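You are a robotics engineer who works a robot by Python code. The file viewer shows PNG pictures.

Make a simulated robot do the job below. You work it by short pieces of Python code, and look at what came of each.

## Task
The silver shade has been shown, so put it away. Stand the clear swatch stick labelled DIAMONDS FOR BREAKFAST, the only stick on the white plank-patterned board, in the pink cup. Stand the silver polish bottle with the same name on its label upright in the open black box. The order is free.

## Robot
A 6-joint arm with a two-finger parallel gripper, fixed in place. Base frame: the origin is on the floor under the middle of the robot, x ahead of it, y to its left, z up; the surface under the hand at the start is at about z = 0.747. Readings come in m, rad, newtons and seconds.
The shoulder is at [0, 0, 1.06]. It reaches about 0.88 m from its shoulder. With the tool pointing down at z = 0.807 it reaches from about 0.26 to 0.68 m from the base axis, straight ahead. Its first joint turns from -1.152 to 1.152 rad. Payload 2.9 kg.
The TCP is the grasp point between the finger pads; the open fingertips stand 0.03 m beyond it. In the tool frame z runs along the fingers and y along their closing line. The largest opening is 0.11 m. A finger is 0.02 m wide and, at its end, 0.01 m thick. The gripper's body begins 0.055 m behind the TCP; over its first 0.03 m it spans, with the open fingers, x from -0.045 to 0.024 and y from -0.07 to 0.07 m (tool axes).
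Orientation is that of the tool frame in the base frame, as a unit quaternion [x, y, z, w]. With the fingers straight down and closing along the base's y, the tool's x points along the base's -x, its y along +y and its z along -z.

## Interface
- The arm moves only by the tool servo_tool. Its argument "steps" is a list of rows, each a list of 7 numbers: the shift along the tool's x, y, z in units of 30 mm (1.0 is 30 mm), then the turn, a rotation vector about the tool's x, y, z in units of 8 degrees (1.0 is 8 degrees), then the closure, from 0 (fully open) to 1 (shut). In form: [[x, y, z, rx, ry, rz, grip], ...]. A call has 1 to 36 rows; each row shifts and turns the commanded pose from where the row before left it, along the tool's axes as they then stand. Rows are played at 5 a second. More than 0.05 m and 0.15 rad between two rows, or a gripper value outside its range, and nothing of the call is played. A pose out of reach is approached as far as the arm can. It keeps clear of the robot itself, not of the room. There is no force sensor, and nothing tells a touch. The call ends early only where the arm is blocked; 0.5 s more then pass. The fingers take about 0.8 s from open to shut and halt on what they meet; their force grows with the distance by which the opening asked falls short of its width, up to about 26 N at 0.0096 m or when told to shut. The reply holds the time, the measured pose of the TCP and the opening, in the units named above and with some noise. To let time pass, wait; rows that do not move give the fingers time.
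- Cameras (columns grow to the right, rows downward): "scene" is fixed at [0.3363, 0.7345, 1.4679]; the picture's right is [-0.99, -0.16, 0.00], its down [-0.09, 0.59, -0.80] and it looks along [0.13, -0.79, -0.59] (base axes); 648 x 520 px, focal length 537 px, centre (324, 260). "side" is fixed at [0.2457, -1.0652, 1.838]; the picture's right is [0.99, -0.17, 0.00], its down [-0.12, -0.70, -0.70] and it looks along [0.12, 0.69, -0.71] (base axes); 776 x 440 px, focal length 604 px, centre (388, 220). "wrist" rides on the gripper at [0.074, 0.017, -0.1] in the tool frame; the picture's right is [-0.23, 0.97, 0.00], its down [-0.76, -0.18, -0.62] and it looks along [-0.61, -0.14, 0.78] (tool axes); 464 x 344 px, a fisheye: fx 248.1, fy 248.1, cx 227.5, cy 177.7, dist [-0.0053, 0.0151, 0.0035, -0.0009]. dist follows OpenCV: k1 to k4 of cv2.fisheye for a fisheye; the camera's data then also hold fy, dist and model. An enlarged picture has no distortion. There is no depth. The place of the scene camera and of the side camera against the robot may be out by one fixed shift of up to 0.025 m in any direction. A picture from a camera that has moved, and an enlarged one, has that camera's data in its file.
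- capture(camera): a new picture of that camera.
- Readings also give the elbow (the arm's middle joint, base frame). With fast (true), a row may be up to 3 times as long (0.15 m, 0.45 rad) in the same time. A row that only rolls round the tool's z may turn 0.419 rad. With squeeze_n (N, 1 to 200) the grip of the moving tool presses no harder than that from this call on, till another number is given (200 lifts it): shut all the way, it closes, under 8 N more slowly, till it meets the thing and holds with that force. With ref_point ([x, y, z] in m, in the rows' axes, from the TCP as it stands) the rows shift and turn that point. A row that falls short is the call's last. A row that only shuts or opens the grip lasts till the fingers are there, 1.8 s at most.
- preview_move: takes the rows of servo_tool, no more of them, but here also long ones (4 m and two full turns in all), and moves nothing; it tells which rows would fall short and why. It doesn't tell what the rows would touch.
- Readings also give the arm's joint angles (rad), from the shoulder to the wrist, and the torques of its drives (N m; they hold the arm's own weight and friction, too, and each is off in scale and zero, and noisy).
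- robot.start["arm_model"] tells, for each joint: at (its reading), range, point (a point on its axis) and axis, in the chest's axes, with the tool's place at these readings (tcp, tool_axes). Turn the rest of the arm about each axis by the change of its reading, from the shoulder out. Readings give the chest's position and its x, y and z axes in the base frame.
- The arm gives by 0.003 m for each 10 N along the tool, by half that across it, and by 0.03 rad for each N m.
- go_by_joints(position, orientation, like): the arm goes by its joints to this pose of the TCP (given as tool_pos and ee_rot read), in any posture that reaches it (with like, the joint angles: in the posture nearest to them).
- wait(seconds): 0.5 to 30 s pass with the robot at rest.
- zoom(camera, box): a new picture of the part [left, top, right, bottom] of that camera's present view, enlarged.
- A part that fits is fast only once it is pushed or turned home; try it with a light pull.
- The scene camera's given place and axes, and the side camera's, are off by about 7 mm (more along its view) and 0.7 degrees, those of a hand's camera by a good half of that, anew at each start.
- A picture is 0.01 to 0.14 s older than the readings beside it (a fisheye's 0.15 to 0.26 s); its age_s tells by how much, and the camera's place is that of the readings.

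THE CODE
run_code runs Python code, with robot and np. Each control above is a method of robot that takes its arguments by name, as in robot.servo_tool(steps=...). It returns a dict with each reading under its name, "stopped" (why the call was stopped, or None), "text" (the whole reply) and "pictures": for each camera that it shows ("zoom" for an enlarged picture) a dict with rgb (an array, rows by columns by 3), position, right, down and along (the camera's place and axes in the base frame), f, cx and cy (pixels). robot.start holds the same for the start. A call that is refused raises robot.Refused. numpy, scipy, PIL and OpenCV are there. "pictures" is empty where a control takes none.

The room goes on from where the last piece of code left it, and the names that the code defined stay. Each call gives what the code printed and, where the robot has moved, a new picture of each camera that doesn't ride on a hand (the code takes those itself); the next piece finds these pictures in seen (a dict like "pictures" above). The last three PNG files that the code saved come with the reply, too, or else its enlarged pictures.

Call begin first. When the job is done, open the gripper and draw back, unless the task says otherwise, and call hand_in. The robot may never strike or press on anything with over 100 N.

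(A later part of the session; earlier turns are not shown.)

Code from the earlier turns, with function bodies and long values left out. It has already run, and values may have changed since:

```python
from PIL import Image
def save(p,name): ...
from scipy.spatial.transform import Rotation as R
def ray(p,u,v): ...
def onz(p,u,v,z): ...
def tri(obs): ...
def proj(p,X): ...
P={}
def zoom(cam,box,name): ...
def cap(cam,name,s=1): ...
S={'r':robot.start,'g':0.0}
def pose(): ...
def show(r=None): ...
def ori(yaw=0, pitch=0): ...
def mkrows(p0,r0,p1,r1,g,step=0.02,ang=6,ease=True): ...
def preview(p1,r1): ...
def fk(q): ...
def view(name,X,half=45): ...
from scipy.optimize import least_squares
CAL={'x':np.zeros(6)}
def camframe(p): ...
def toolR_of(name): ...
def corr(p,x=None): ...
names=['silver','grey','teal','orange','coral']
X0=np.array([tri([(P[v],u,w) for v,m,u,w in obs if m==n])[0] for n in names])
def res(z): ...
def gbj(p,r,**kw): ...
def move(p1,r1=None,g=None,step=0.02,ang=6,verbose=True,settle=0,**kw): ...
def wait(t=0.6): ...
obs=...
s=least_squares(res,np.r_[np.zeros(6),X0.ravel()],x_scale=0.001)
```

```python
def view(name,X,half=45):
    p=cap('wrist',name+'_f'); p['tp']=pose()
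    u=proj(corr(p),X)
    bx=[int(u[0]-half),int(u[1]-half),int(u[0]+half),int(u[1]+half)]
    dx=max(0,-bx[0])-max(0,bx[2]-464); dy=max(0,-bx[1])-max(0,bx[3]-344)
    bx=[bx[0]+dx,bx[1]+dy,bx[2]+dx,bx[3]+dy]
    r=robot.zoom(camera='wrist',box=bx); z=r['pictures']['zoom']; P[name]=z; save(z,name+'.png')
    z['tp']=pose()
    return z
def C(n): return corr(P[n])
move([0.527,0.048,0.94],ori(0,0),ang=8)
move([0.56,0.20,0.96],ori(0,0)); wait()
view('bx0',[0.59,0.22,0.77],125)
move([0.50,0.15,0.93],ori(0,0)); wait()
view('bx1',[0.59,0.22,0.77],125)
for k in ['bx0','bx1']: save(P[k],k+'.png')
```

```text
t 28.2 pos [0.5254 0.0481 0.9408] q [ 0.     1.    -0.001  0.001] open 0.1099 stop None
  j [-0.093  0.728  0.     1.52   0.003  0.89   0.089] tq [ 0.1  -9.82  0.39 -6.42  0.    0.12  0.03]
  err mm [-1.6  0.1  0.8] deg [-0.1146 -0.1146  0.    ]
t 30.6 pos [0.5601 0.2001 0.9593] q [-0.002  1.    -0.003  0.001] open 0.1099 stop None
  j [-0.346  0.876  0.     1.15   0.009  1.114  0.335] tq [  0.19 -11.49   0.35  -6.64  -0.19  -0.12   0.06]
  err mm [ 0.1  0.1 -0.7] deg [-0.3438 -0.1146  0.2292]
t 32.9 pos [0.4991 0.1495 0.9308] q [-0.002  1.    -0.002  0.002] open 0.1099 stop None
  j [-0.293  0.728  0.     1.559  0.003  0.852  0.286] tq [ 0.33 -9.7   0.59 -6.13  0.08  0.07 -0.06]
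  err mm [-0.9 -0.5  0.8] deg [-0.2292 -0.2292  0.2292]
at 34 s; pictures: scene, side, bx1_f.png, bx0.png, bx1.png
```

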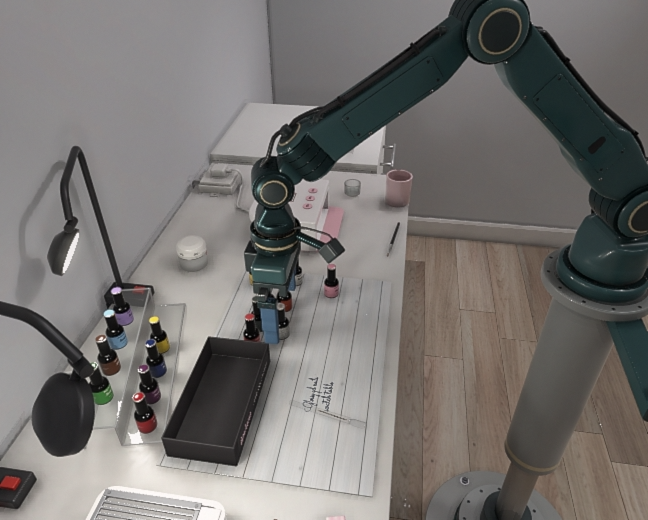

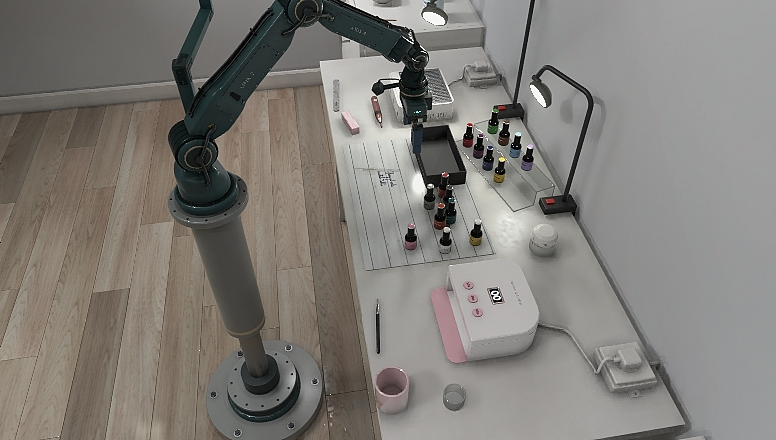

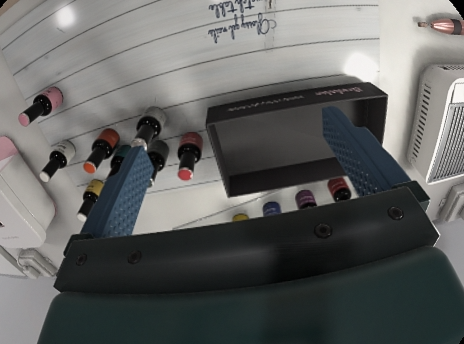

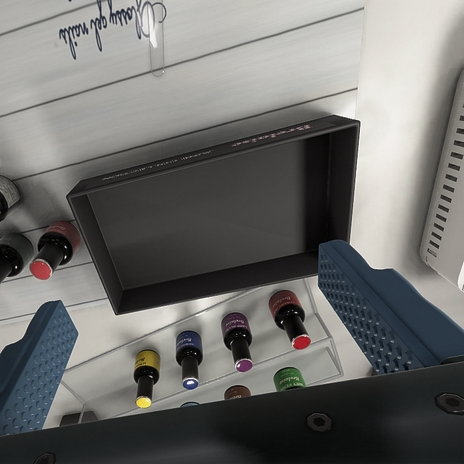

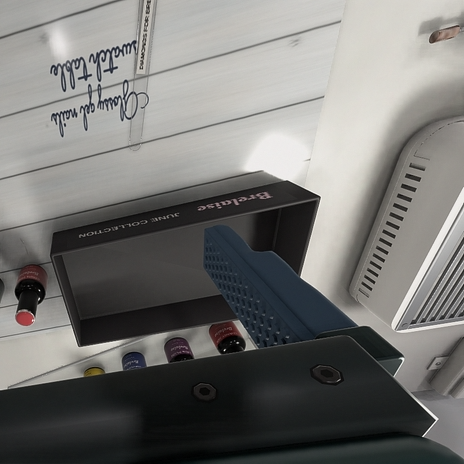

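```python
b0,b1=C('bx0'),C('bx1')
print(tri([(b0,67,196),(b1,51,254)]),tri([(b0,360,122),(b1,320,197)]),tri([(b0,116,315),(b1,80,346)]))
print('inner floor corner',tri([(b0,124,289),(b1,81,319)]))
print('stick end',tri([(b0,158,76),(b1,135,147),(C('w2'),156,324)]))
move([0.5284,0.0467,0.93],ori(0,0),g=0.42)
move([0.5284,0.0467,0.865],ori(0,0),step=0.015); wait(); show()
z=view('g0',[0.5284,0.0467,0.81],90)
cap('wrist','g0f',2)
```

```text
(array([0.5354, 0.1158, 0.7954]), [0.0005895379940978245, 0.0005895379940978577]) (array([0.5346, 0.3253, 0.7955]), [0.0001662278285335936, 0.0001662278285335962]) (array([0.6436, 0.117 , 0.7967]), [0.001017731400615865, 0.0010177314006158639])
inner floor corner (array([0.6407, 0.1198, 0.7543]), [0.00031012290733027474, 0.000310122907330107])
stick end (array([0.4811, 0.1987, 0.751 ]), [0.001278006318191836, 0.001385832328306275, 0.0003392821167999042])
t 35.5 pos [0.5285 0.0468 0.9298] q [-0.002  1.    -0.002  0.002] open 0.064 stop None
  j [-0.091  0.752  0.     1.513  0.002  0.874  0.084] tq [-0.99 -9.99  0.41 -5.78  0.11 -0.08  0.03]
  err mm [ 0.1  0.1 -0.2] deg [-0.2292 -0.2292  0.2292]
t 37.4 pos [0.5288 0.049  0.8643] q [-0.002  1.    -0.002  0.001] open 0.064 stop None
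  j [-0.093  0.864  0.     1.538  0.003  0.738  0.087] tq [ -0.63 -10.54   0.49  -5.69  -0.04  -0.05   0.04]
  err mm [ 0.4  2.3 -0.7] deg [-0.2292 -0.1146  0.2292]
t 38.0 pos [0.5289 0.0491 0.8645] q [-0.002  1.    -0.002  0.002] open 0.064 stop None
  j [-0.093  0.864  0.     1.536  0.003  0.738  0.087] tq [ -0.1  -10.82   0.39  -5.68  -0.04   0.05   0.  ]
at 38 s; pictures: scene, side, g0_f.png, g0.png, g0f.png
```

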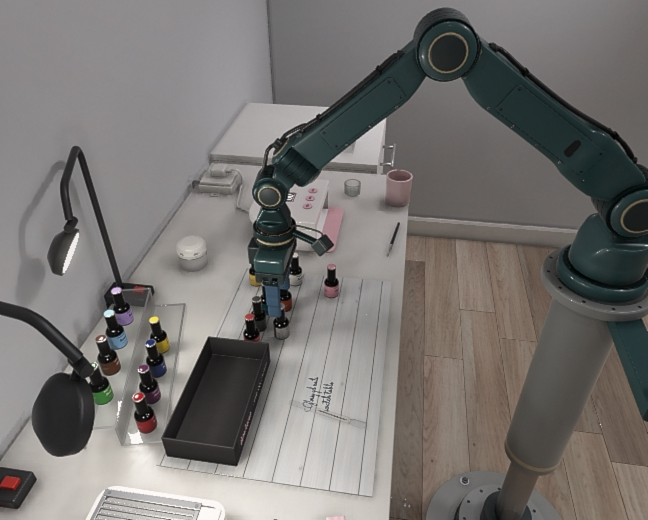

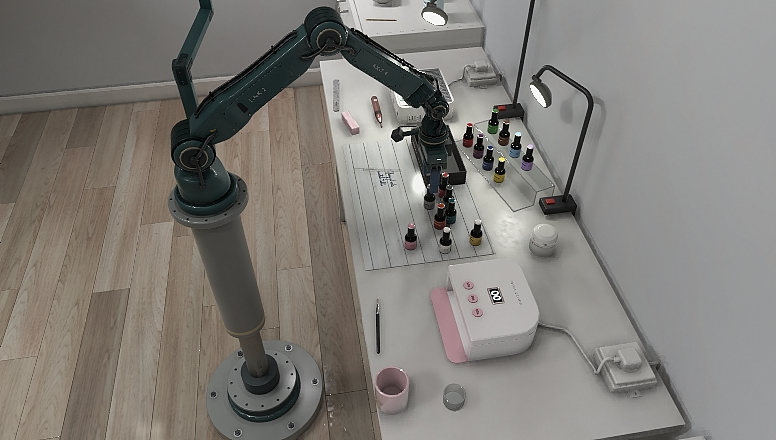

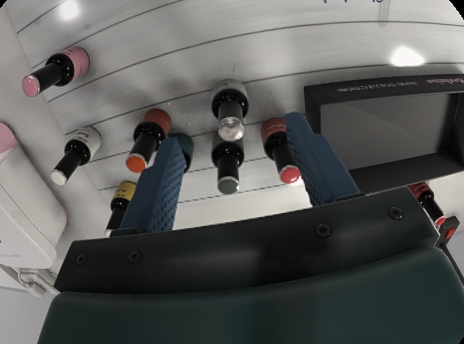

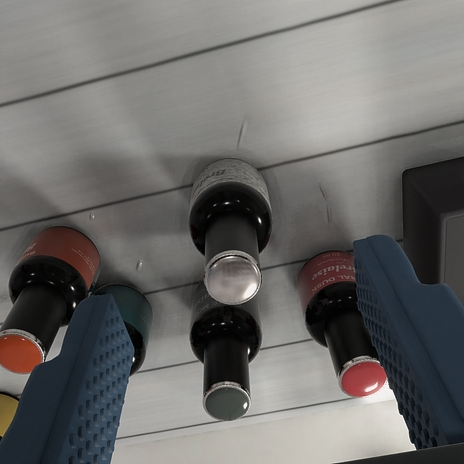

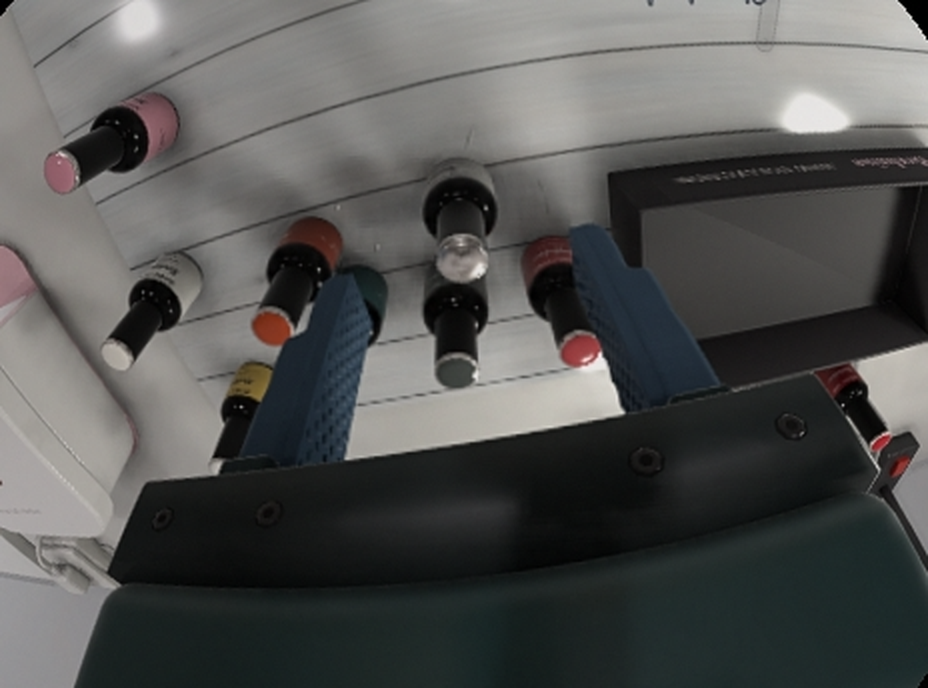

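```python
z=C('g0'); t,rr=P['g0']['tp']
for sx in (0.01,-0.01):
    for sy in (-0.032,0.032):
        print(sx,sy,proj(z,t+rr.apply([sx,sy,0.03])),proj(P['g0'],t+rr.apply([sx,sy,0.03])))
print(onz(z,233,279,0.8226))
move([0.5284,0.046,0.83],step=0.01)
move([0.5284,0.046,0.792],step=0.008); wait(); show()
z=view('g1',[0.5284,0.0467,0.78],100)
zoom('scene',[235,260,335,360],'g1s')
```

```text
0.01 -0.032 [120.718  291.3433] [107.9701 298.6193]
0.01 0.032 [352.5933 242.4363] [340.0231 249.0212]
-0.01 -0.032 [143.2097 349.0542] [132.0058 355.9392]
-0.01 0.032 [357.7712 307.1805] [346.8915 313.7409]
[0.5285 0.0471 0.8226]
t 39.6 pos [0.5293 0.0449 0.8293] q [-0.002  1.    -0.002  0.001] open 0.064 stop None
  j [-0.087  0.93   0.     1.532  0.003  0.677  0.082] tq [ -0.17 -10.59   0.37  -5.13  -0.04  -0.07   0.01]
  err mm [ 0.9 -1.1 -0.7] deg [-0.2292 -0.1146  0.2292]
t 41.4 pos [0.5286 0.0479 0.7908] q [-0.002  1.    -0.002  0.001] open 0.064 stop None
  j [-0.087  1.009  0.     1.52   0.002  0.611  0.082] tq [ -0.07 -10.74   0.4   -4.5   -0.04  -0.14  -0.01]
  err mm [ 0.2  1.9 -1.2] deg [-0.2292 -0.1146  0.2292]
t 42.0 pos [0.5286 0.0479 0.7909] q [-0.002  1.    -0.002  0.001] open 0.064 stop None
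  j [-0.087  1.009  0.     1.52   0.002  0.611  0.082] tq [ -0.01 -11.1    0.42  -4.66   0.     0.03  -0.02]
at 42 s; pictures: scene, side, g1_f.png, g1.png, g1s.png
```

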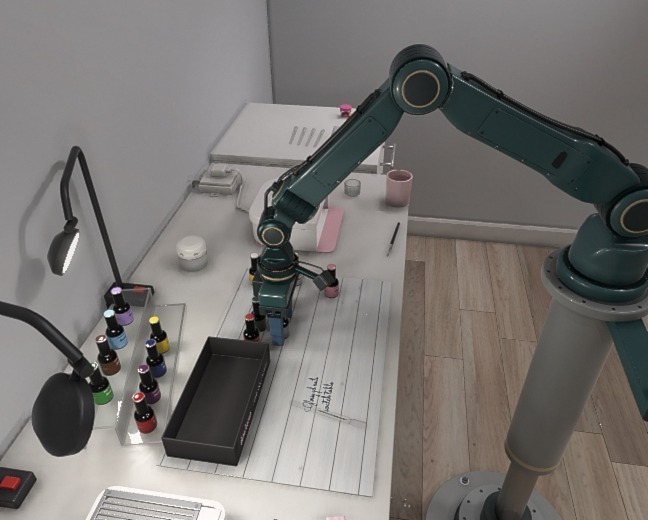

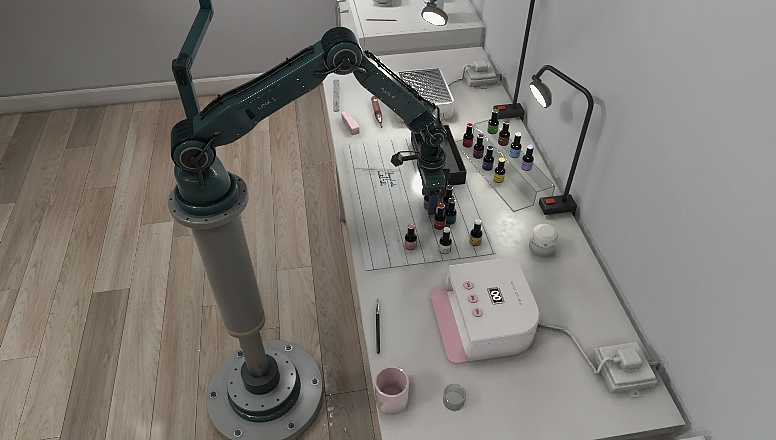

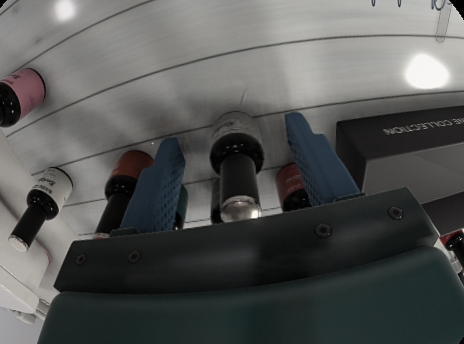

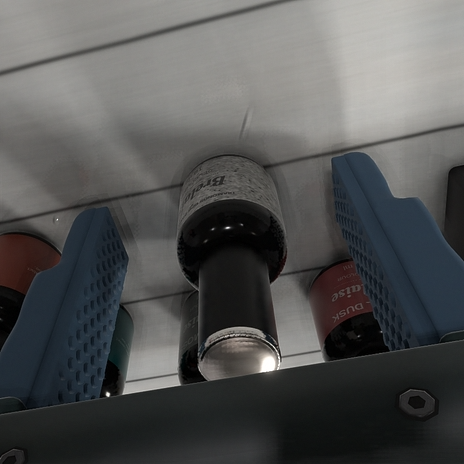

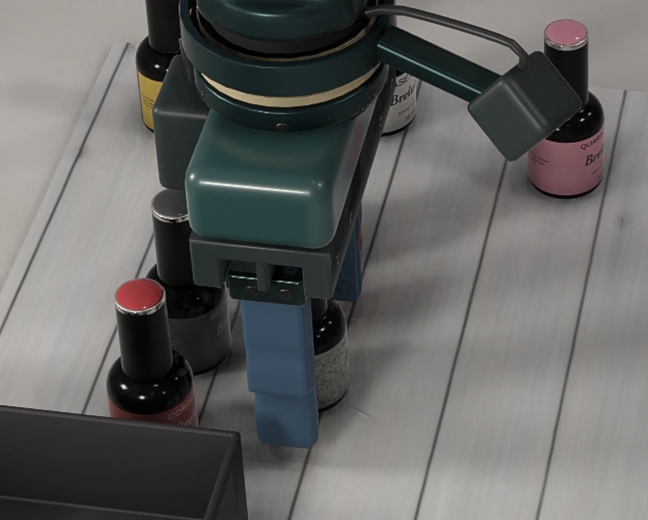

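```python
def grip(g,n=3,**kw):
    S['g']=g
    r=robot.servo_tool(steps=[[0,0,0,0,0,0,g]]*n,**kw); S['r']=r; show(); return r
grip(0.62,2)
grip(1.0,5,squeeze_n=12); wait(); show()
zg=pose()[0][2]; print('grasp z',zg)
view('g2',[0.5284,0.0467,0.78],100)
move([0.5284,0.046,0.81],step=0.006)
move([0.5284,0.046,0.895],step=0.015); wait(); show()
view('g3',pose()[0]+[0,0,-0.011],100)
zoom('scene',[225,220,345,350],'g3s')
for k in ['g2','g3','g3s']: save(P[k],k+'.png')
```

```text
t 43.0 pos [0.5286 0.0479 0.7909] q [-0.002  1.    -0.002  0.001] open 0.042 stop None
  j [-0.087  1.009  0.     1.52   0.002  0.611  0.082] tq [ -0.02 -10.91   0.32  -4.86  -0.01   0.05   0.  ]
t 45.4 pos [0.5286 0.0479 0.7909] q [-0.002  1.    -0.002  0.001] open 0.0281 stop None
  j [-0.087  1.009  0.     1.52   0.002  0.611  0.082] tq [  0.04 -10.98   0.33  -4.61  -0.02   0.04   0.  ]
t 46.0 pos [0.5286 0.0479 0.7909] q [-0.002  1.    -0.002  0.002] open 0.0281 stop None
  j [-0.087  1.009  0.     1.52   0.002  0.611  0.082] tq [ -0.29 -10.92   0.4   -4.67  -0.07   0.06  -0.01]
grasp z 0.7909
t 47.6 pos [0.5276 0.045  0.8101] q [-0.002  1.    -0.002  0.002] open 0.0286 stop None
  j [-0.087  0.967  0.     1.531  0.002  0.641  0.082] tq [ -0.17 -10.86   0.44  -4.77  -0.02   0.12  -0.03]
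  err mm [-0.8 -1.   0.1] deg [-0.2292 -0.2292  0.2292]
t 49.5 pos [0.5279 0.0446 0.8953] q [-0.002  1.    -0.002  0.   ] open 0.0 stop None
  j [-0.087  0.808  0.     1.532  0.003  0.801  0.08 ] tq [ -0.48 -10.66   0.4   -5.46  -0.13  -0.04   0.06]
  err mm [-0.5 -1.4  0.3] deg [-0.2292  0.      0.2292]
t 50.1 pos [0.5278 0.0446 0.8953] q [-0.002  1.    -0.002  0.   ] open 0.0 stop None
  j [-0.087  0.808  0.     1.532  0.003  0.801  0.08 ] tq [ -0.23 -10.29   0.56  -5.6    0.02   0.04   0.01]
at 50 s; pictures: scene, side, g2.png, g3.png, g3s.png
```

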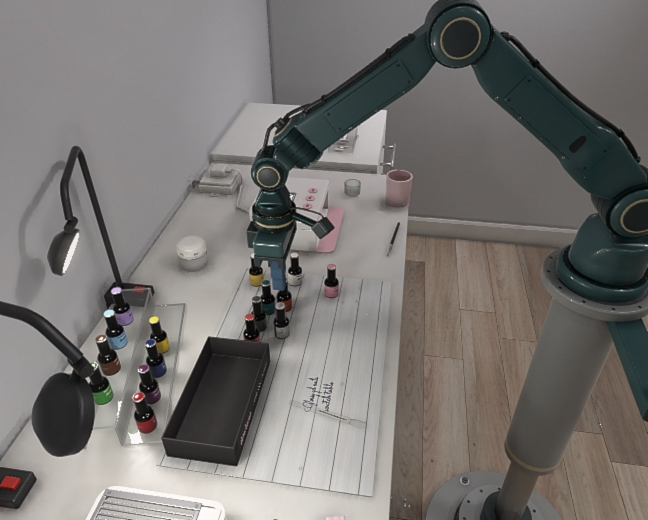

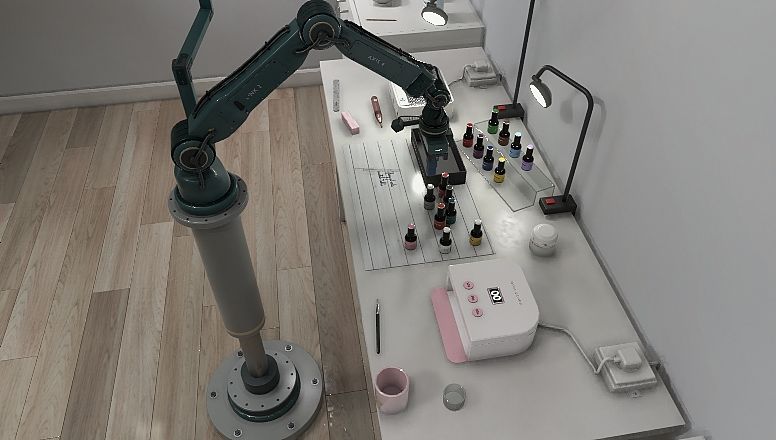

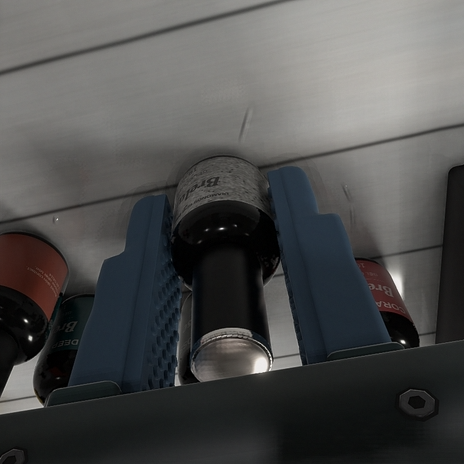

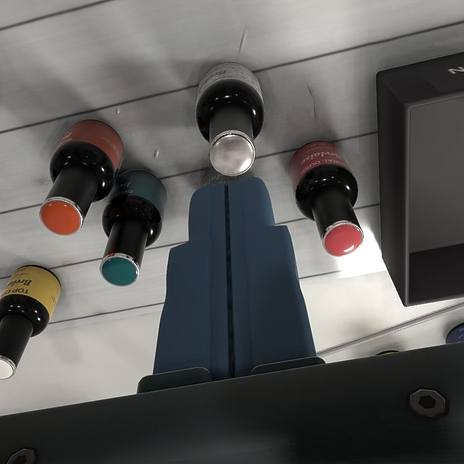

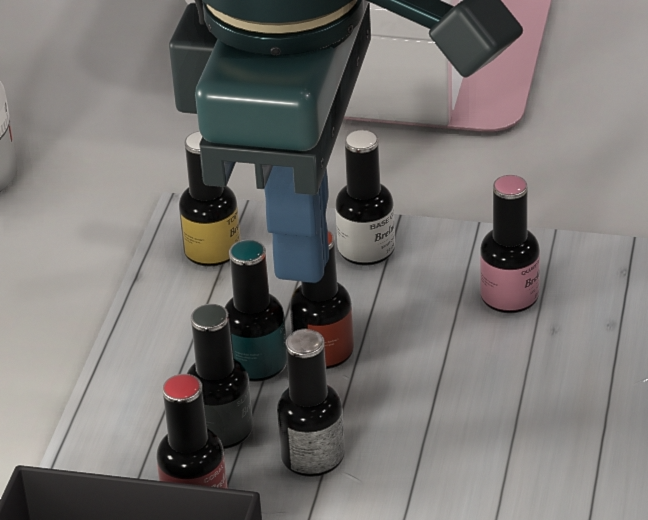

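```python
print(onz(C('g3'),232,154,0.8226))
print(S['r']['text'])
zoom('scene',[230,240,360,350],'a2')
A=np.hstack([P['a']['rgb'][280:490,190:330],P['a2']['rgb'][280:490,190:330]])
Image.fromarray(A).resize((A.shape[1]*3,A.shape[0]*3),Image.LANCZOS).save('cmp.png')
zoom('side',[390,160,500,260],'s1b')
A=np.hstack([P['s1']['rgb'][90:230,270:370],P['s1b']['rgb'][90:230,270:370]])
Image.fromarray(A).resize((A.shape[1]*4,A.shape[0]*4),Image.LANCZOS).save('cmp2.png')
view('g4',[0.5284,0.0467,0.785],35)
```

```text
[0.5287 0.046  0.8226]
time: 50.1
tool_pos: [0.5278, 0.0446, 0.8953]
ee_rot: [-0.002, 1.0, -0.002, 0.0]
opening: 0.0
joint angles: [-0.087, 0.808, 0.0, 1.532, 0.003, 0.801, 0.08]
joint torques: [-0.23, -10.29, 0.56, -5.6, 0.02, 0.04, 0.01]
elbow: [0.283, 0.0245, 1.2947]
chest position: [0.0008, 0.0001, 1.0604]
chest axes: [[1.0, 0.0, 0.0], [0.0, 1.0, 0.0], [0.0, 0.0, 1.0]]
at 50 s; pictures: cmp2.png, g4_f.png, g4.png
```

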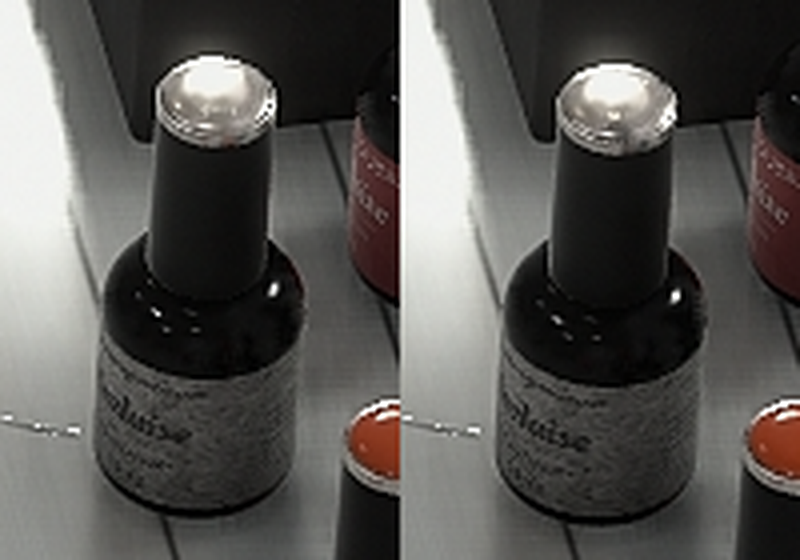

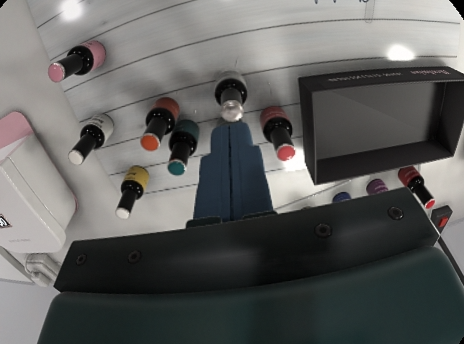

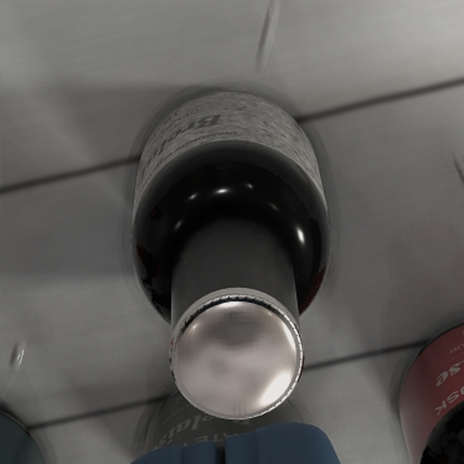

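```python
z=C('g4')
o,d1=ray(z,132,235); _,d2=ray(z,329,225)
ang=np.arccos(d1@d2); dist=np.linalg.norm(np.array([0.5287,0.046,0.777])-o); print('dia',2*dist*np.sin(ang/2))
o,d1=ray(z,169,357); _,d2=ray(z,304,352)
ang=np.arccos(d1@d2); dist=np.linalg.norm(np.array([0.5287,0.046,0.821])-o); print('cap dia',2*dist*np.sin(ang/2))
grip(0.45,3)
move([0.5287,0.0455,0.84],step=0.012)
move([0.5287,0.0455,0.787],step=0.008); wait(); show()
grip(0.64,2)
grip(1.0,5,squeeze_n=22); wait(); show()
view('h0',[0.5287,0.046,0.775],70)
zoom('side',[410,175,450,215],'h0s')
move([0.5287,0.0455,0.793],step=0.002); wait(); show()
view('h1',pose()[0]+[0,0,-0.012],70)
zoom('side',[410,175,450,215],'h1s')
def side_by_side(keys,name):
    h=max(P[k]['rgb'].shape[0] for k in keys)
    A=np.hstack([np.pad(P[k]['rgb'],((0,h-P[k]['rgb'].shape[0]),(0,0),(0,0))) for k in keys]); Image.fromarray(A).save(name+'.png')
side_by_side(['h0','h1'],'cmp'); side_by_side(['h0s','h1s'],'cmp2')
```

```text
dia 0.030186339925309575
cap dia 0.01748301964324526
t 51.2 pos [0.5278 0.0446 0.8953] q [-0.002  1.    -0.002  0.   ] open 0.0604 stop None
  j [-0.087  0.808  0.     1.532  0.003  0.801  0.08 ] tq [ -0.01 -10.54   0.55  -5.59   0.01   0.04  -0.01]
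t 53.1 pos [0.5301 0.0455 0.8397] q [-0.002  1.    -0.002  0.   ] open 0.0604 stop None
  j [-0.087  0.911  0.     1.532  0.003  0.698  0.082] tq [  0.1  -10.82   0.43  -5.45  -0.01   0.17  -0.03]
  err mm [ 1.4  0.  -0.3] deg [-0.2292  0.      0.2292]
t 55.2 pos [0.5299 0.046  0.7868] q [-0.002  1.    -0.002  0.   ] open 0.0604 stop None
  j [-0.087  1.019  0.     1.511  0.002  0.611  0.082] tq [ -0.52 -10.78   0.41  -4.75  -0.01  -0.08   0.04]
  err mm [ 1.2  0.5 -0.2] deg [-0.2292  0.      0.2292]
t 55.8 pos [0.5297 0.0461 0.7868] q [-0.002  1.    -0.002  0.   ] open 0.0604 stop None
  j [-0.087  1.019  0.     1.511  0.002  0.609  0.082] tq [ -0.1  -11.2    0.44  -4.62  -0.01   0.08   0.03]
t 57.3 pos [0.5298 0.0461 0.7869] q [-0.002  1.    -0.002  0.   ] open 0.0394 stop None
  j [-0.087  1.019  0.     1.511  0.002  0.609  0.082] tq [  0.1  -11.03   0.38  -4.72  -0.03   0.02   0.02]
t 59.1 pos [0.5298 0.046  0.7868] q [-0.002  1.    -0.002  0.   ] open 0.0284 stop None
  j [-0.087  1.019  0.     1.511  0.002  0.609  0.082] tq [ -0.09 -11.07   0.35  -4.84  -0.04   0.    -0.02]
t 59.7 pos [0.5298 0.046  0.7868] q [-0.002  1.    -0.002  0.   ] open 0.0284 stop None
  j [-0.087  1.019  0.     1.511  0.002  0.609  0.082] tq [ -0.05 -11.06   0.38  -4.55  -0.01   0.04   0.01]
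t 61.1 pos [0.5282 0.0463 0.7929] q [-0.002  1.    -0.002  0.   ] open 0.0284 stop None
  j [-0.087  1.009  0.     1.515  0.002  0.618  0.082] tq [ -0.02 -11.4    0.62  -4.65  -0.03   0.12   0.01]
  err mm [-0.5  0.8 -0.1] deg [-0.2292  0.      0.2292]
t 61.7 pos [0.5282 0.0463 0.7929] q [-0.002  1.    -0.002  0.   ] open 0.0284 stop None
  j [-0.087  1.009  0.     1.515  0.002  0.618  0.082] tq [ -0.3  -11.07   0.26  -4.82  -0.03   0.04   0.01]
at 62 s; pictures: scene, side, h1s.png, cmp.png, cmp2.png
```

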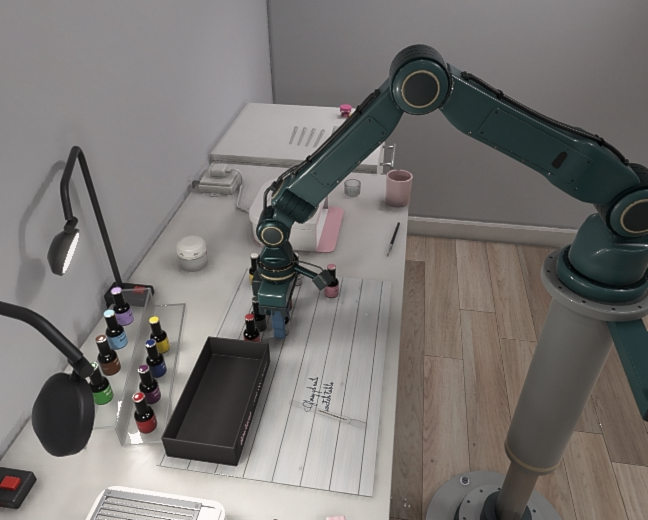

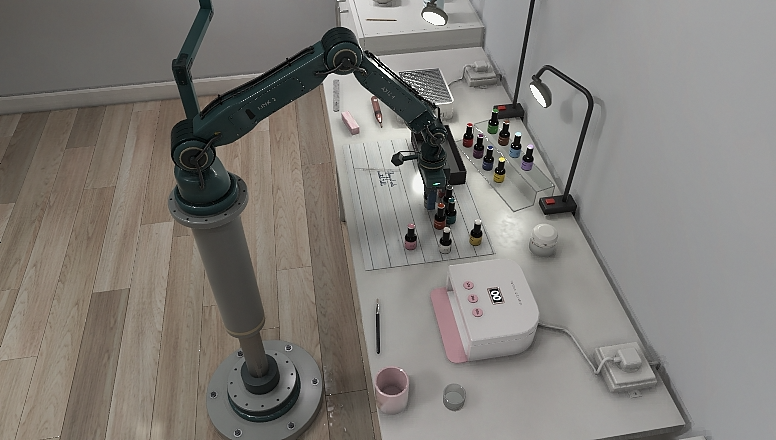

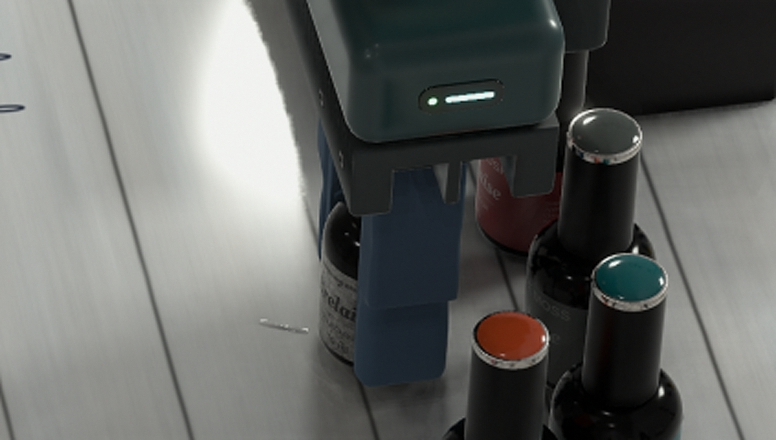

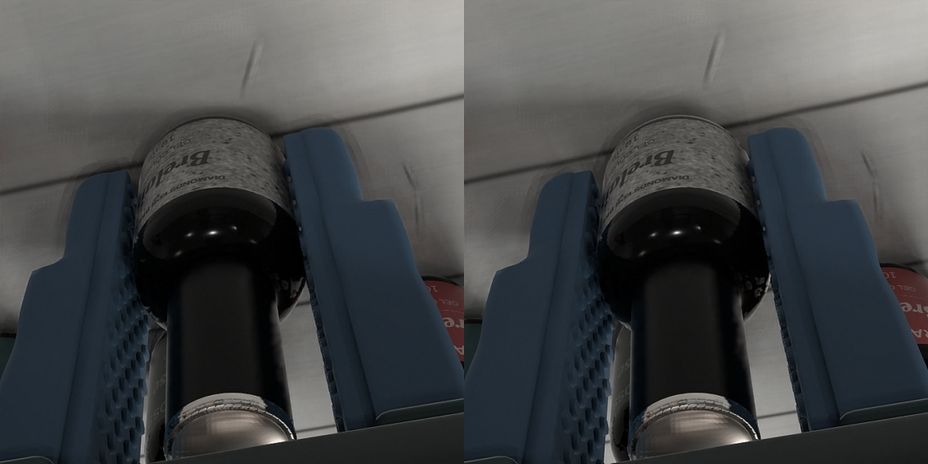

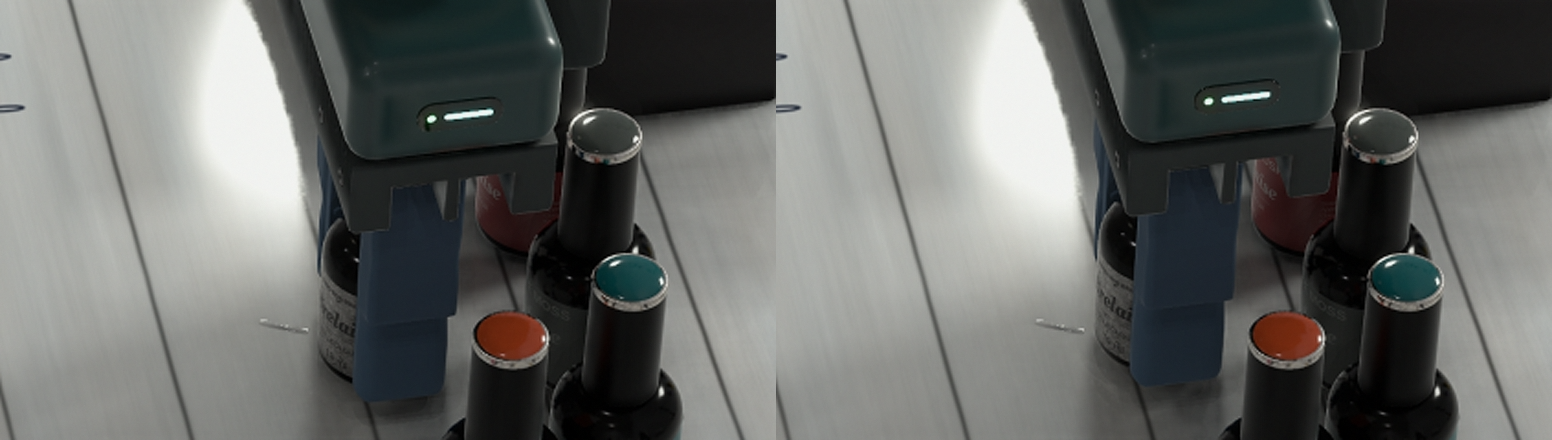

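```python
BOX=[165,100,305,240]
def wz(name,box=BOX):
    p=zoom('wrist',box,name); p['tp']=pose(); return p
wz('k0'); wait(3); show(); wz('k1')
move([0.5287,0.0455,0.807],step=0.004); wait(1); show(); wz('k2')
side_by_side(['k0','k1','k2'],'cmp')
```

```text
t 64.7 pos [0.5283 0.0463 0.7929] q [-0.002  1.    -0.002  0.   ] open 0.0284 stop None
  j [-0.087  1.009  0.     1.515  0.002  0.618  0.082] tq [  0.13 -10.97   0.38  -4.98  -0.02   0.04   0.01]
t 66.3 pos [0.5287 0.0451 0.8064] q [-0.002  1.    -0.002  0.   ] open 0.0284 stop None
  j [-0.087  0.976  0.     1.525  0.002  0.639  0.082] tq [ -0.21 -10.75   0.4   -5.34   0.     0.16   0.02]
  err mm [ 0.  -0.4 -0.6] deg [-0.2292  0.      0.2292]
t 67.3 pos [0.5288 0.0451 0.8062] q [-0.002  1.    -0.002  0.   ] open 0.0284 stop None
  j [-0.087  0.976  0.     1.525  0.003  0.639  0.082] tq [  0.03 -11.35   0.25  -5.14  -0.06   0.03  -0.02]
at 67 s; pictures: scene, side, k1.png, k2.png, cmp.png
```

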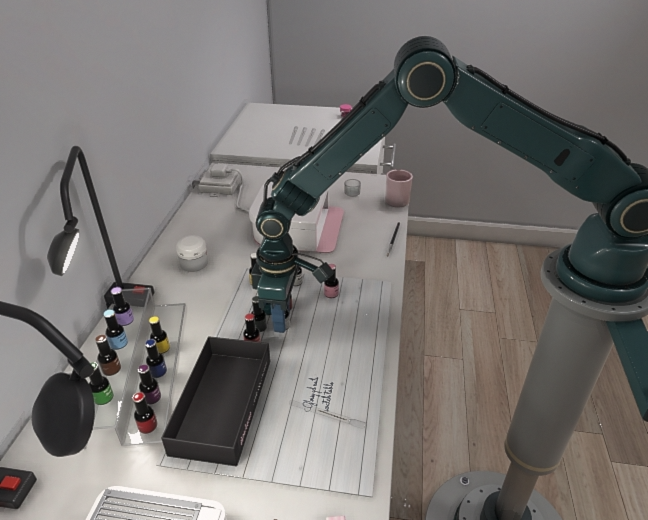

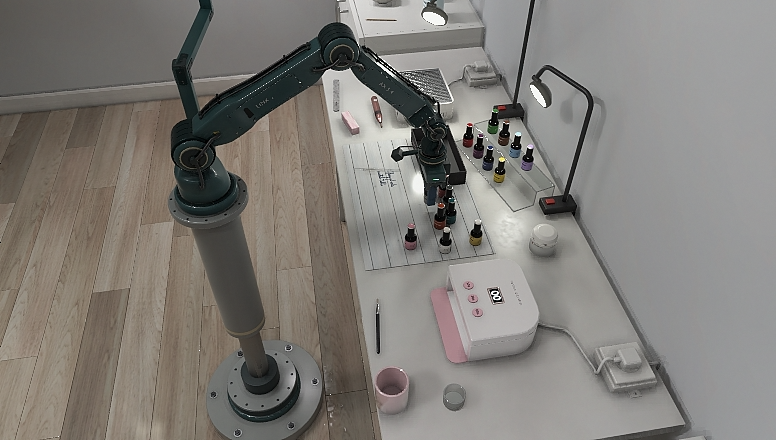

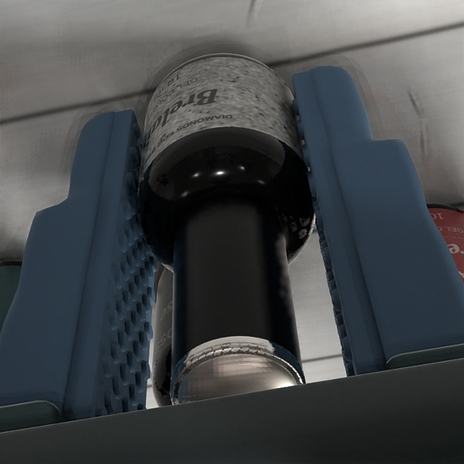

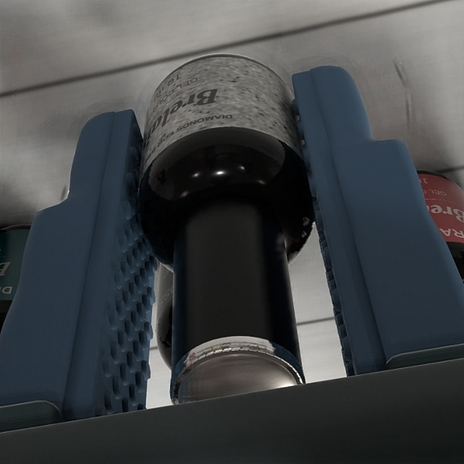

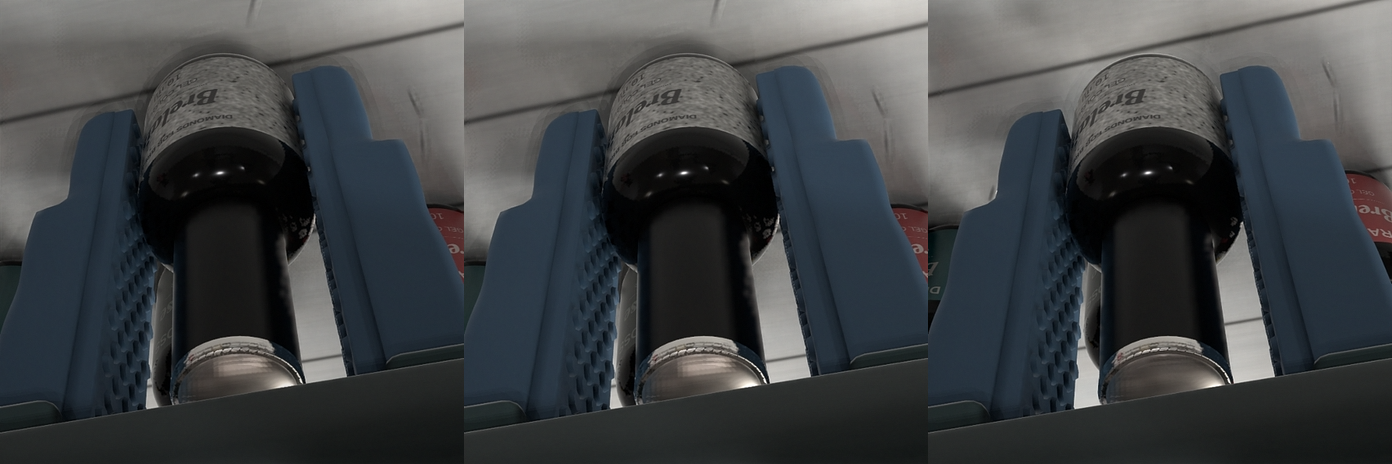

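```python
move([0.5287,0.0455,0.872],step=0.008)
assert S['r']['opening']>0.026
move([0.535,0.14,0.872],step=0.012)
assert S['r']['opening']>0.026
move([0.589,0.21,0.872],step=0.012); wait(); show()
wz('k3'); cap('wrist','k3f',2)
side_by_side(['k2','k3'],'cmp')
```

```text
t 69.8 pos [0.5294 0.0465 0.8711] q [-0.002  1.    -0.002  0.   ] open 0.0284 stop None
  j [-0.087  0.852  0.     1.532  0.003  0.757  0.082] tq [  0.02 -10.76   0.32  -5.38  -0.02   0.12  -0.01]
  err mm [ 0.7  1.  -0.9] deg [-0.2292  0.      0.2292]
t 72.2 pos [0.5356 0.1413 0.8717] q [-0.002  1.    -0.002  0.   ] open 0.0284 stop None
  j [-0.258  0.901  0.     1.424  0.003  0.817  0.253] tq [ -0.29 -11.68   0.32  -5.66  -0.12  -0.04   0.02]
  err mm [ 0.6  1.3 -0.3] deg [-0.2292  0.      0.2292]
t 74.6 pos [0.5912 0.2116 0.8705] q [-0.003  1.    -0.002  0.   ] open 0.0284 stop None
  j [-0.344  1.098  0.     0.988  0.005  1.058  0.337] tq [  0.14 -12.78   0.38  -6.46   0.    -0.07   0.07]
  err mm [ 2.2  1.6 -1.5] deg [-0.2292  0.      0.3438]
t 75.2 pos [0.5911 0.2114 0.8707] q [-0.002  1.    -0.002  0.   ] open 0.0284 stop None
  j [-0.344  1.096  0.     0.99   0.003  1.056  0.337] tq [ -0.09 -12.82   0.29  -6.77   0.02   0.05   0.01]
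at 75 s; pictures: scene, side, k3.png, k3f.png, cmp.png
```

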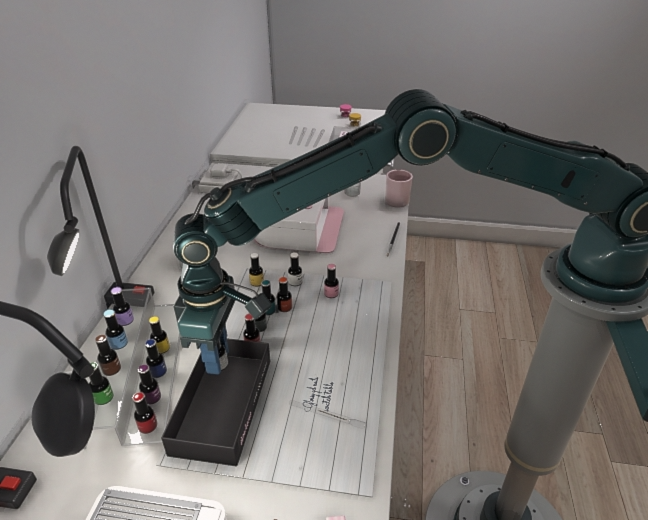

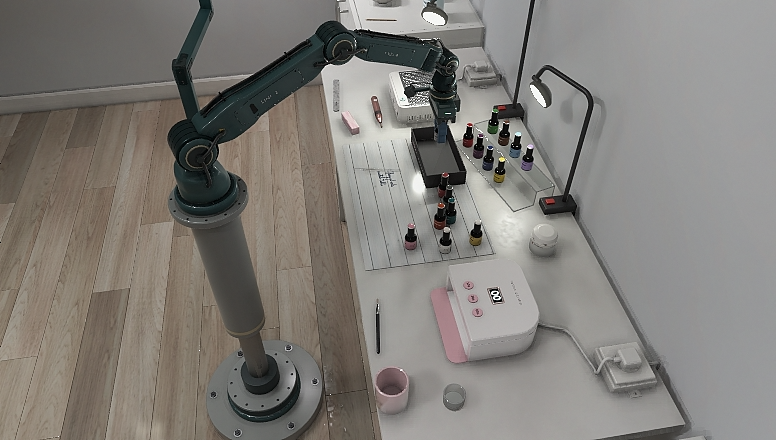

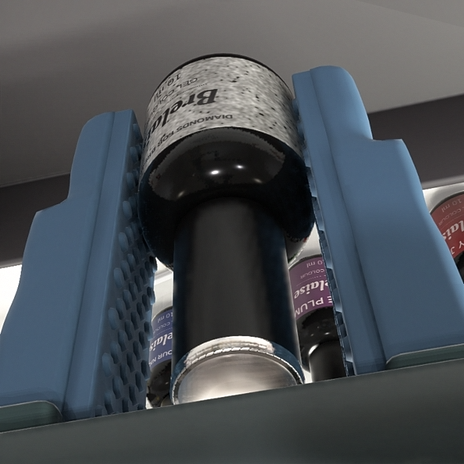

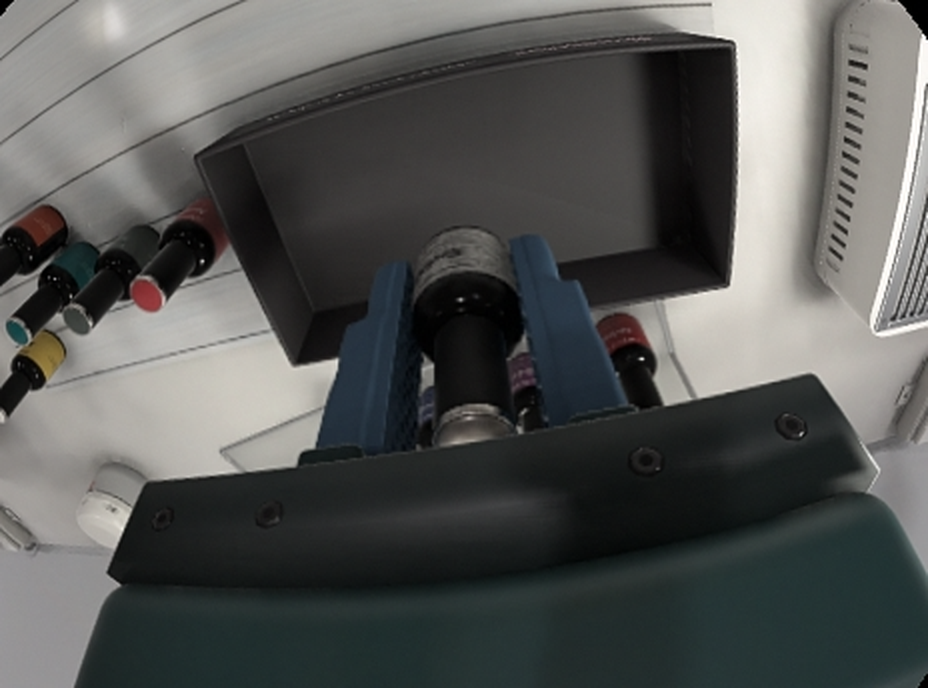

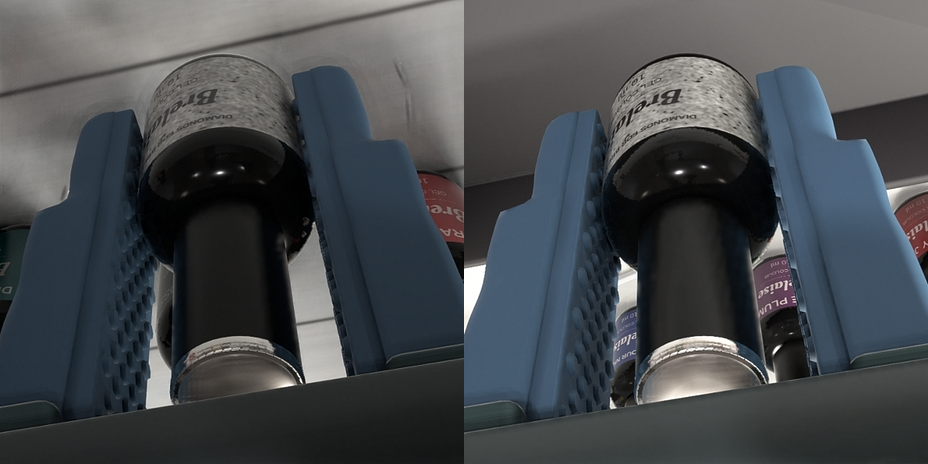

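```python
def tqavg(n=3):
    T=[];Z=[]
    for i in range(n):
        r=wait(0.5); T.append(r['joint torques']); Z.append(r['tool_pos'])
    return np.mean(T,0),np.mean(Z,0)
move([0.588,0.21,0.80],step=0.008)
T0,p=tqavg(); print(p,T0)
for z in np.arange(0.796,0.7865,-0.0015):
    move([0.588,0.21,z],verbose=False)
    T,p=tqavg(2); print(round(z,4),p,T-T0,S['r']['opening'])
    if T[1]-T0[1]>1.3: break
wz('k4'); side_by_side(['k3','k4'],'cmp')
```

```text
t 77.9 pos [0.5891 0.2099 0.7994] q [-0.002  1.    -0.002  0.   ] open 0.0284 stop None
  j [-0.344  1.22   0.     0.972  0.003  0.949  0.337] tq [  0.12 -12.49   0.46  -6.42  -0.02   0.03  -0.01]
  err mm [ 1.1 -0.1 -0.6] deg [-0.2292  0.      0.2292]
[0.5889 0.2098 0.7995] [ -0.03   -12.84     0.34    -6.6133  -0.0133   0.03     0.    ]
0.796 [0.59   0.2116 0.7947] [-0.055  -0.005   0.015   0.1783  0.0033  0.      0.01  ] 0.0284
0.7945 [0.5896 0.2107 0.7929] [-0.115   0.145   0.065   0.1433 -0.0117  0.025   0.    ] 0.0284
0.793 [0.5878 0.21   0.7917] [-0.23    0.075   0.14    0.1633 -0.0267  0.      0.01  ] 0.0284
0.7915 [0.5893 0.2094 0.7904] [-0.115   0.04    0.065   0.1783  0.0133  0.005   0.01  ] 0.0284
0.79 [0.5895 0.2094 0.7899] [-0.115   1.275   0.045   0.7783  0.0383 -0.3    -0.005 ] 0.0284
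0.7885 [0.5894 0.2095 0.7899] [-0.37    1.65   -0.05    1.5483 -0.0817  0.135   0.    ] 0.0284
at 88 s; pictures: scene, side, k4.png, cmp.png
```

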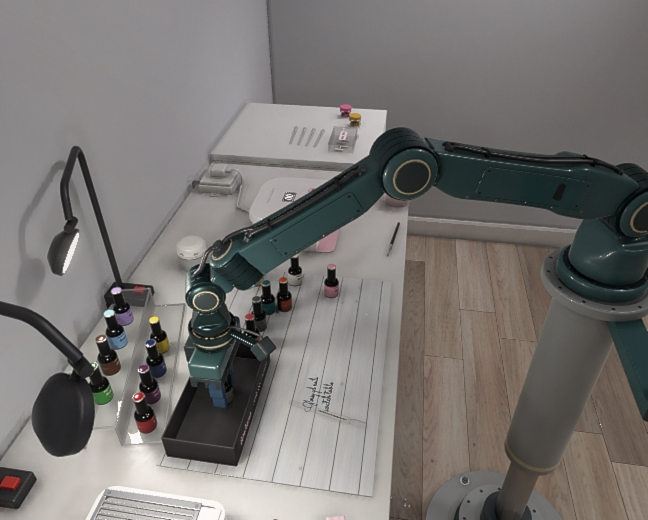

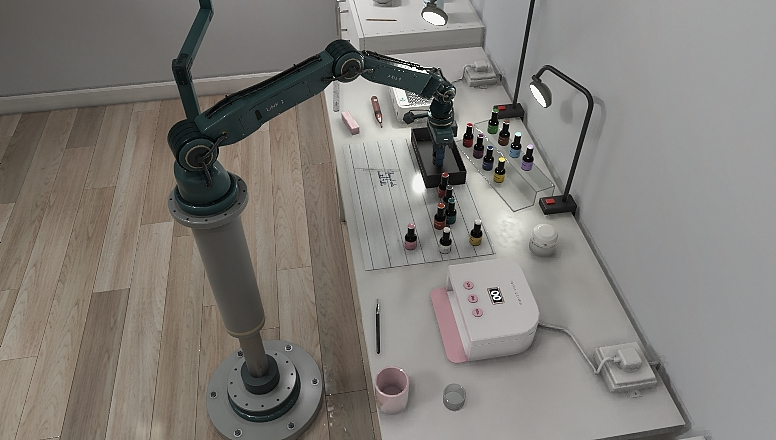

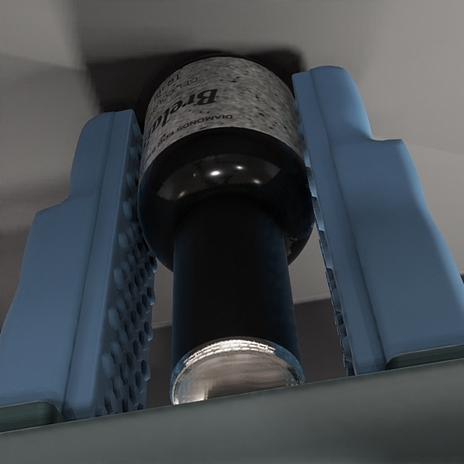

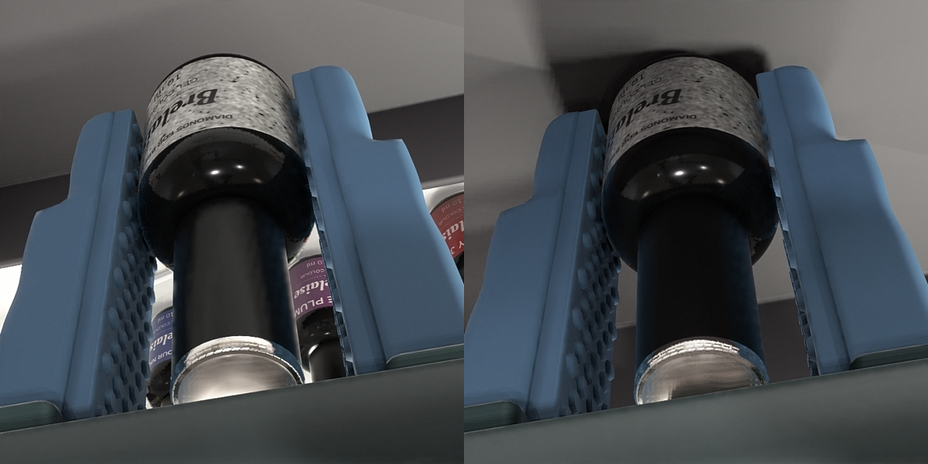

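```python
move([0.588,0.21,0.7895],verbose=False)
grip(0.68,3); grip(0.48,3)
move([0.588,0.21,0.885],step=0.01); wait()
view('k5',[0.589,0.21,0.785],90)
zoom('scene',[150,320,290,480],'k5s')
```

```text
t 89.8 pos [0.5891 0.2104 0.7887] q [-0.001  1.    -0.001  0.002] open 0.0353 stop None
  j [-0.344  1.237  0.     0.972  0.002  0.93   0.339] tq [ -0.1  -12.71   0.49  -6.26   0.01   0.01  -0.01]
t 91.0 pos [0.5891 0.2104 0.7887] q [-0.001  1.    -0.001  0.002] open 0.0572 stop None
  j [-0.344  1.237  0.     0.972  0.002  0.93   0.339] tq [ -0.24 -12.58   0.41  -6.31  -0.03   0.04  -0.03]
t 93.8 pos [0.5876 0.209  0.8839] q [-0.001  1.    -0.001  0.002] open 0.0572 stop None
  j [-0.342  1.066  0.     1.012  0.002  1.059  0.337] tq [  0.03 -12.09   0.37  -6.77  -0.04   0.14   0.  ]
  err mm [-0.4 -1.  -1.1] deg [-0.1146 -0.2292  0.1146]
at 94 s; pictures: scene, side, k5_f.png, k5.png, k5s.png
```

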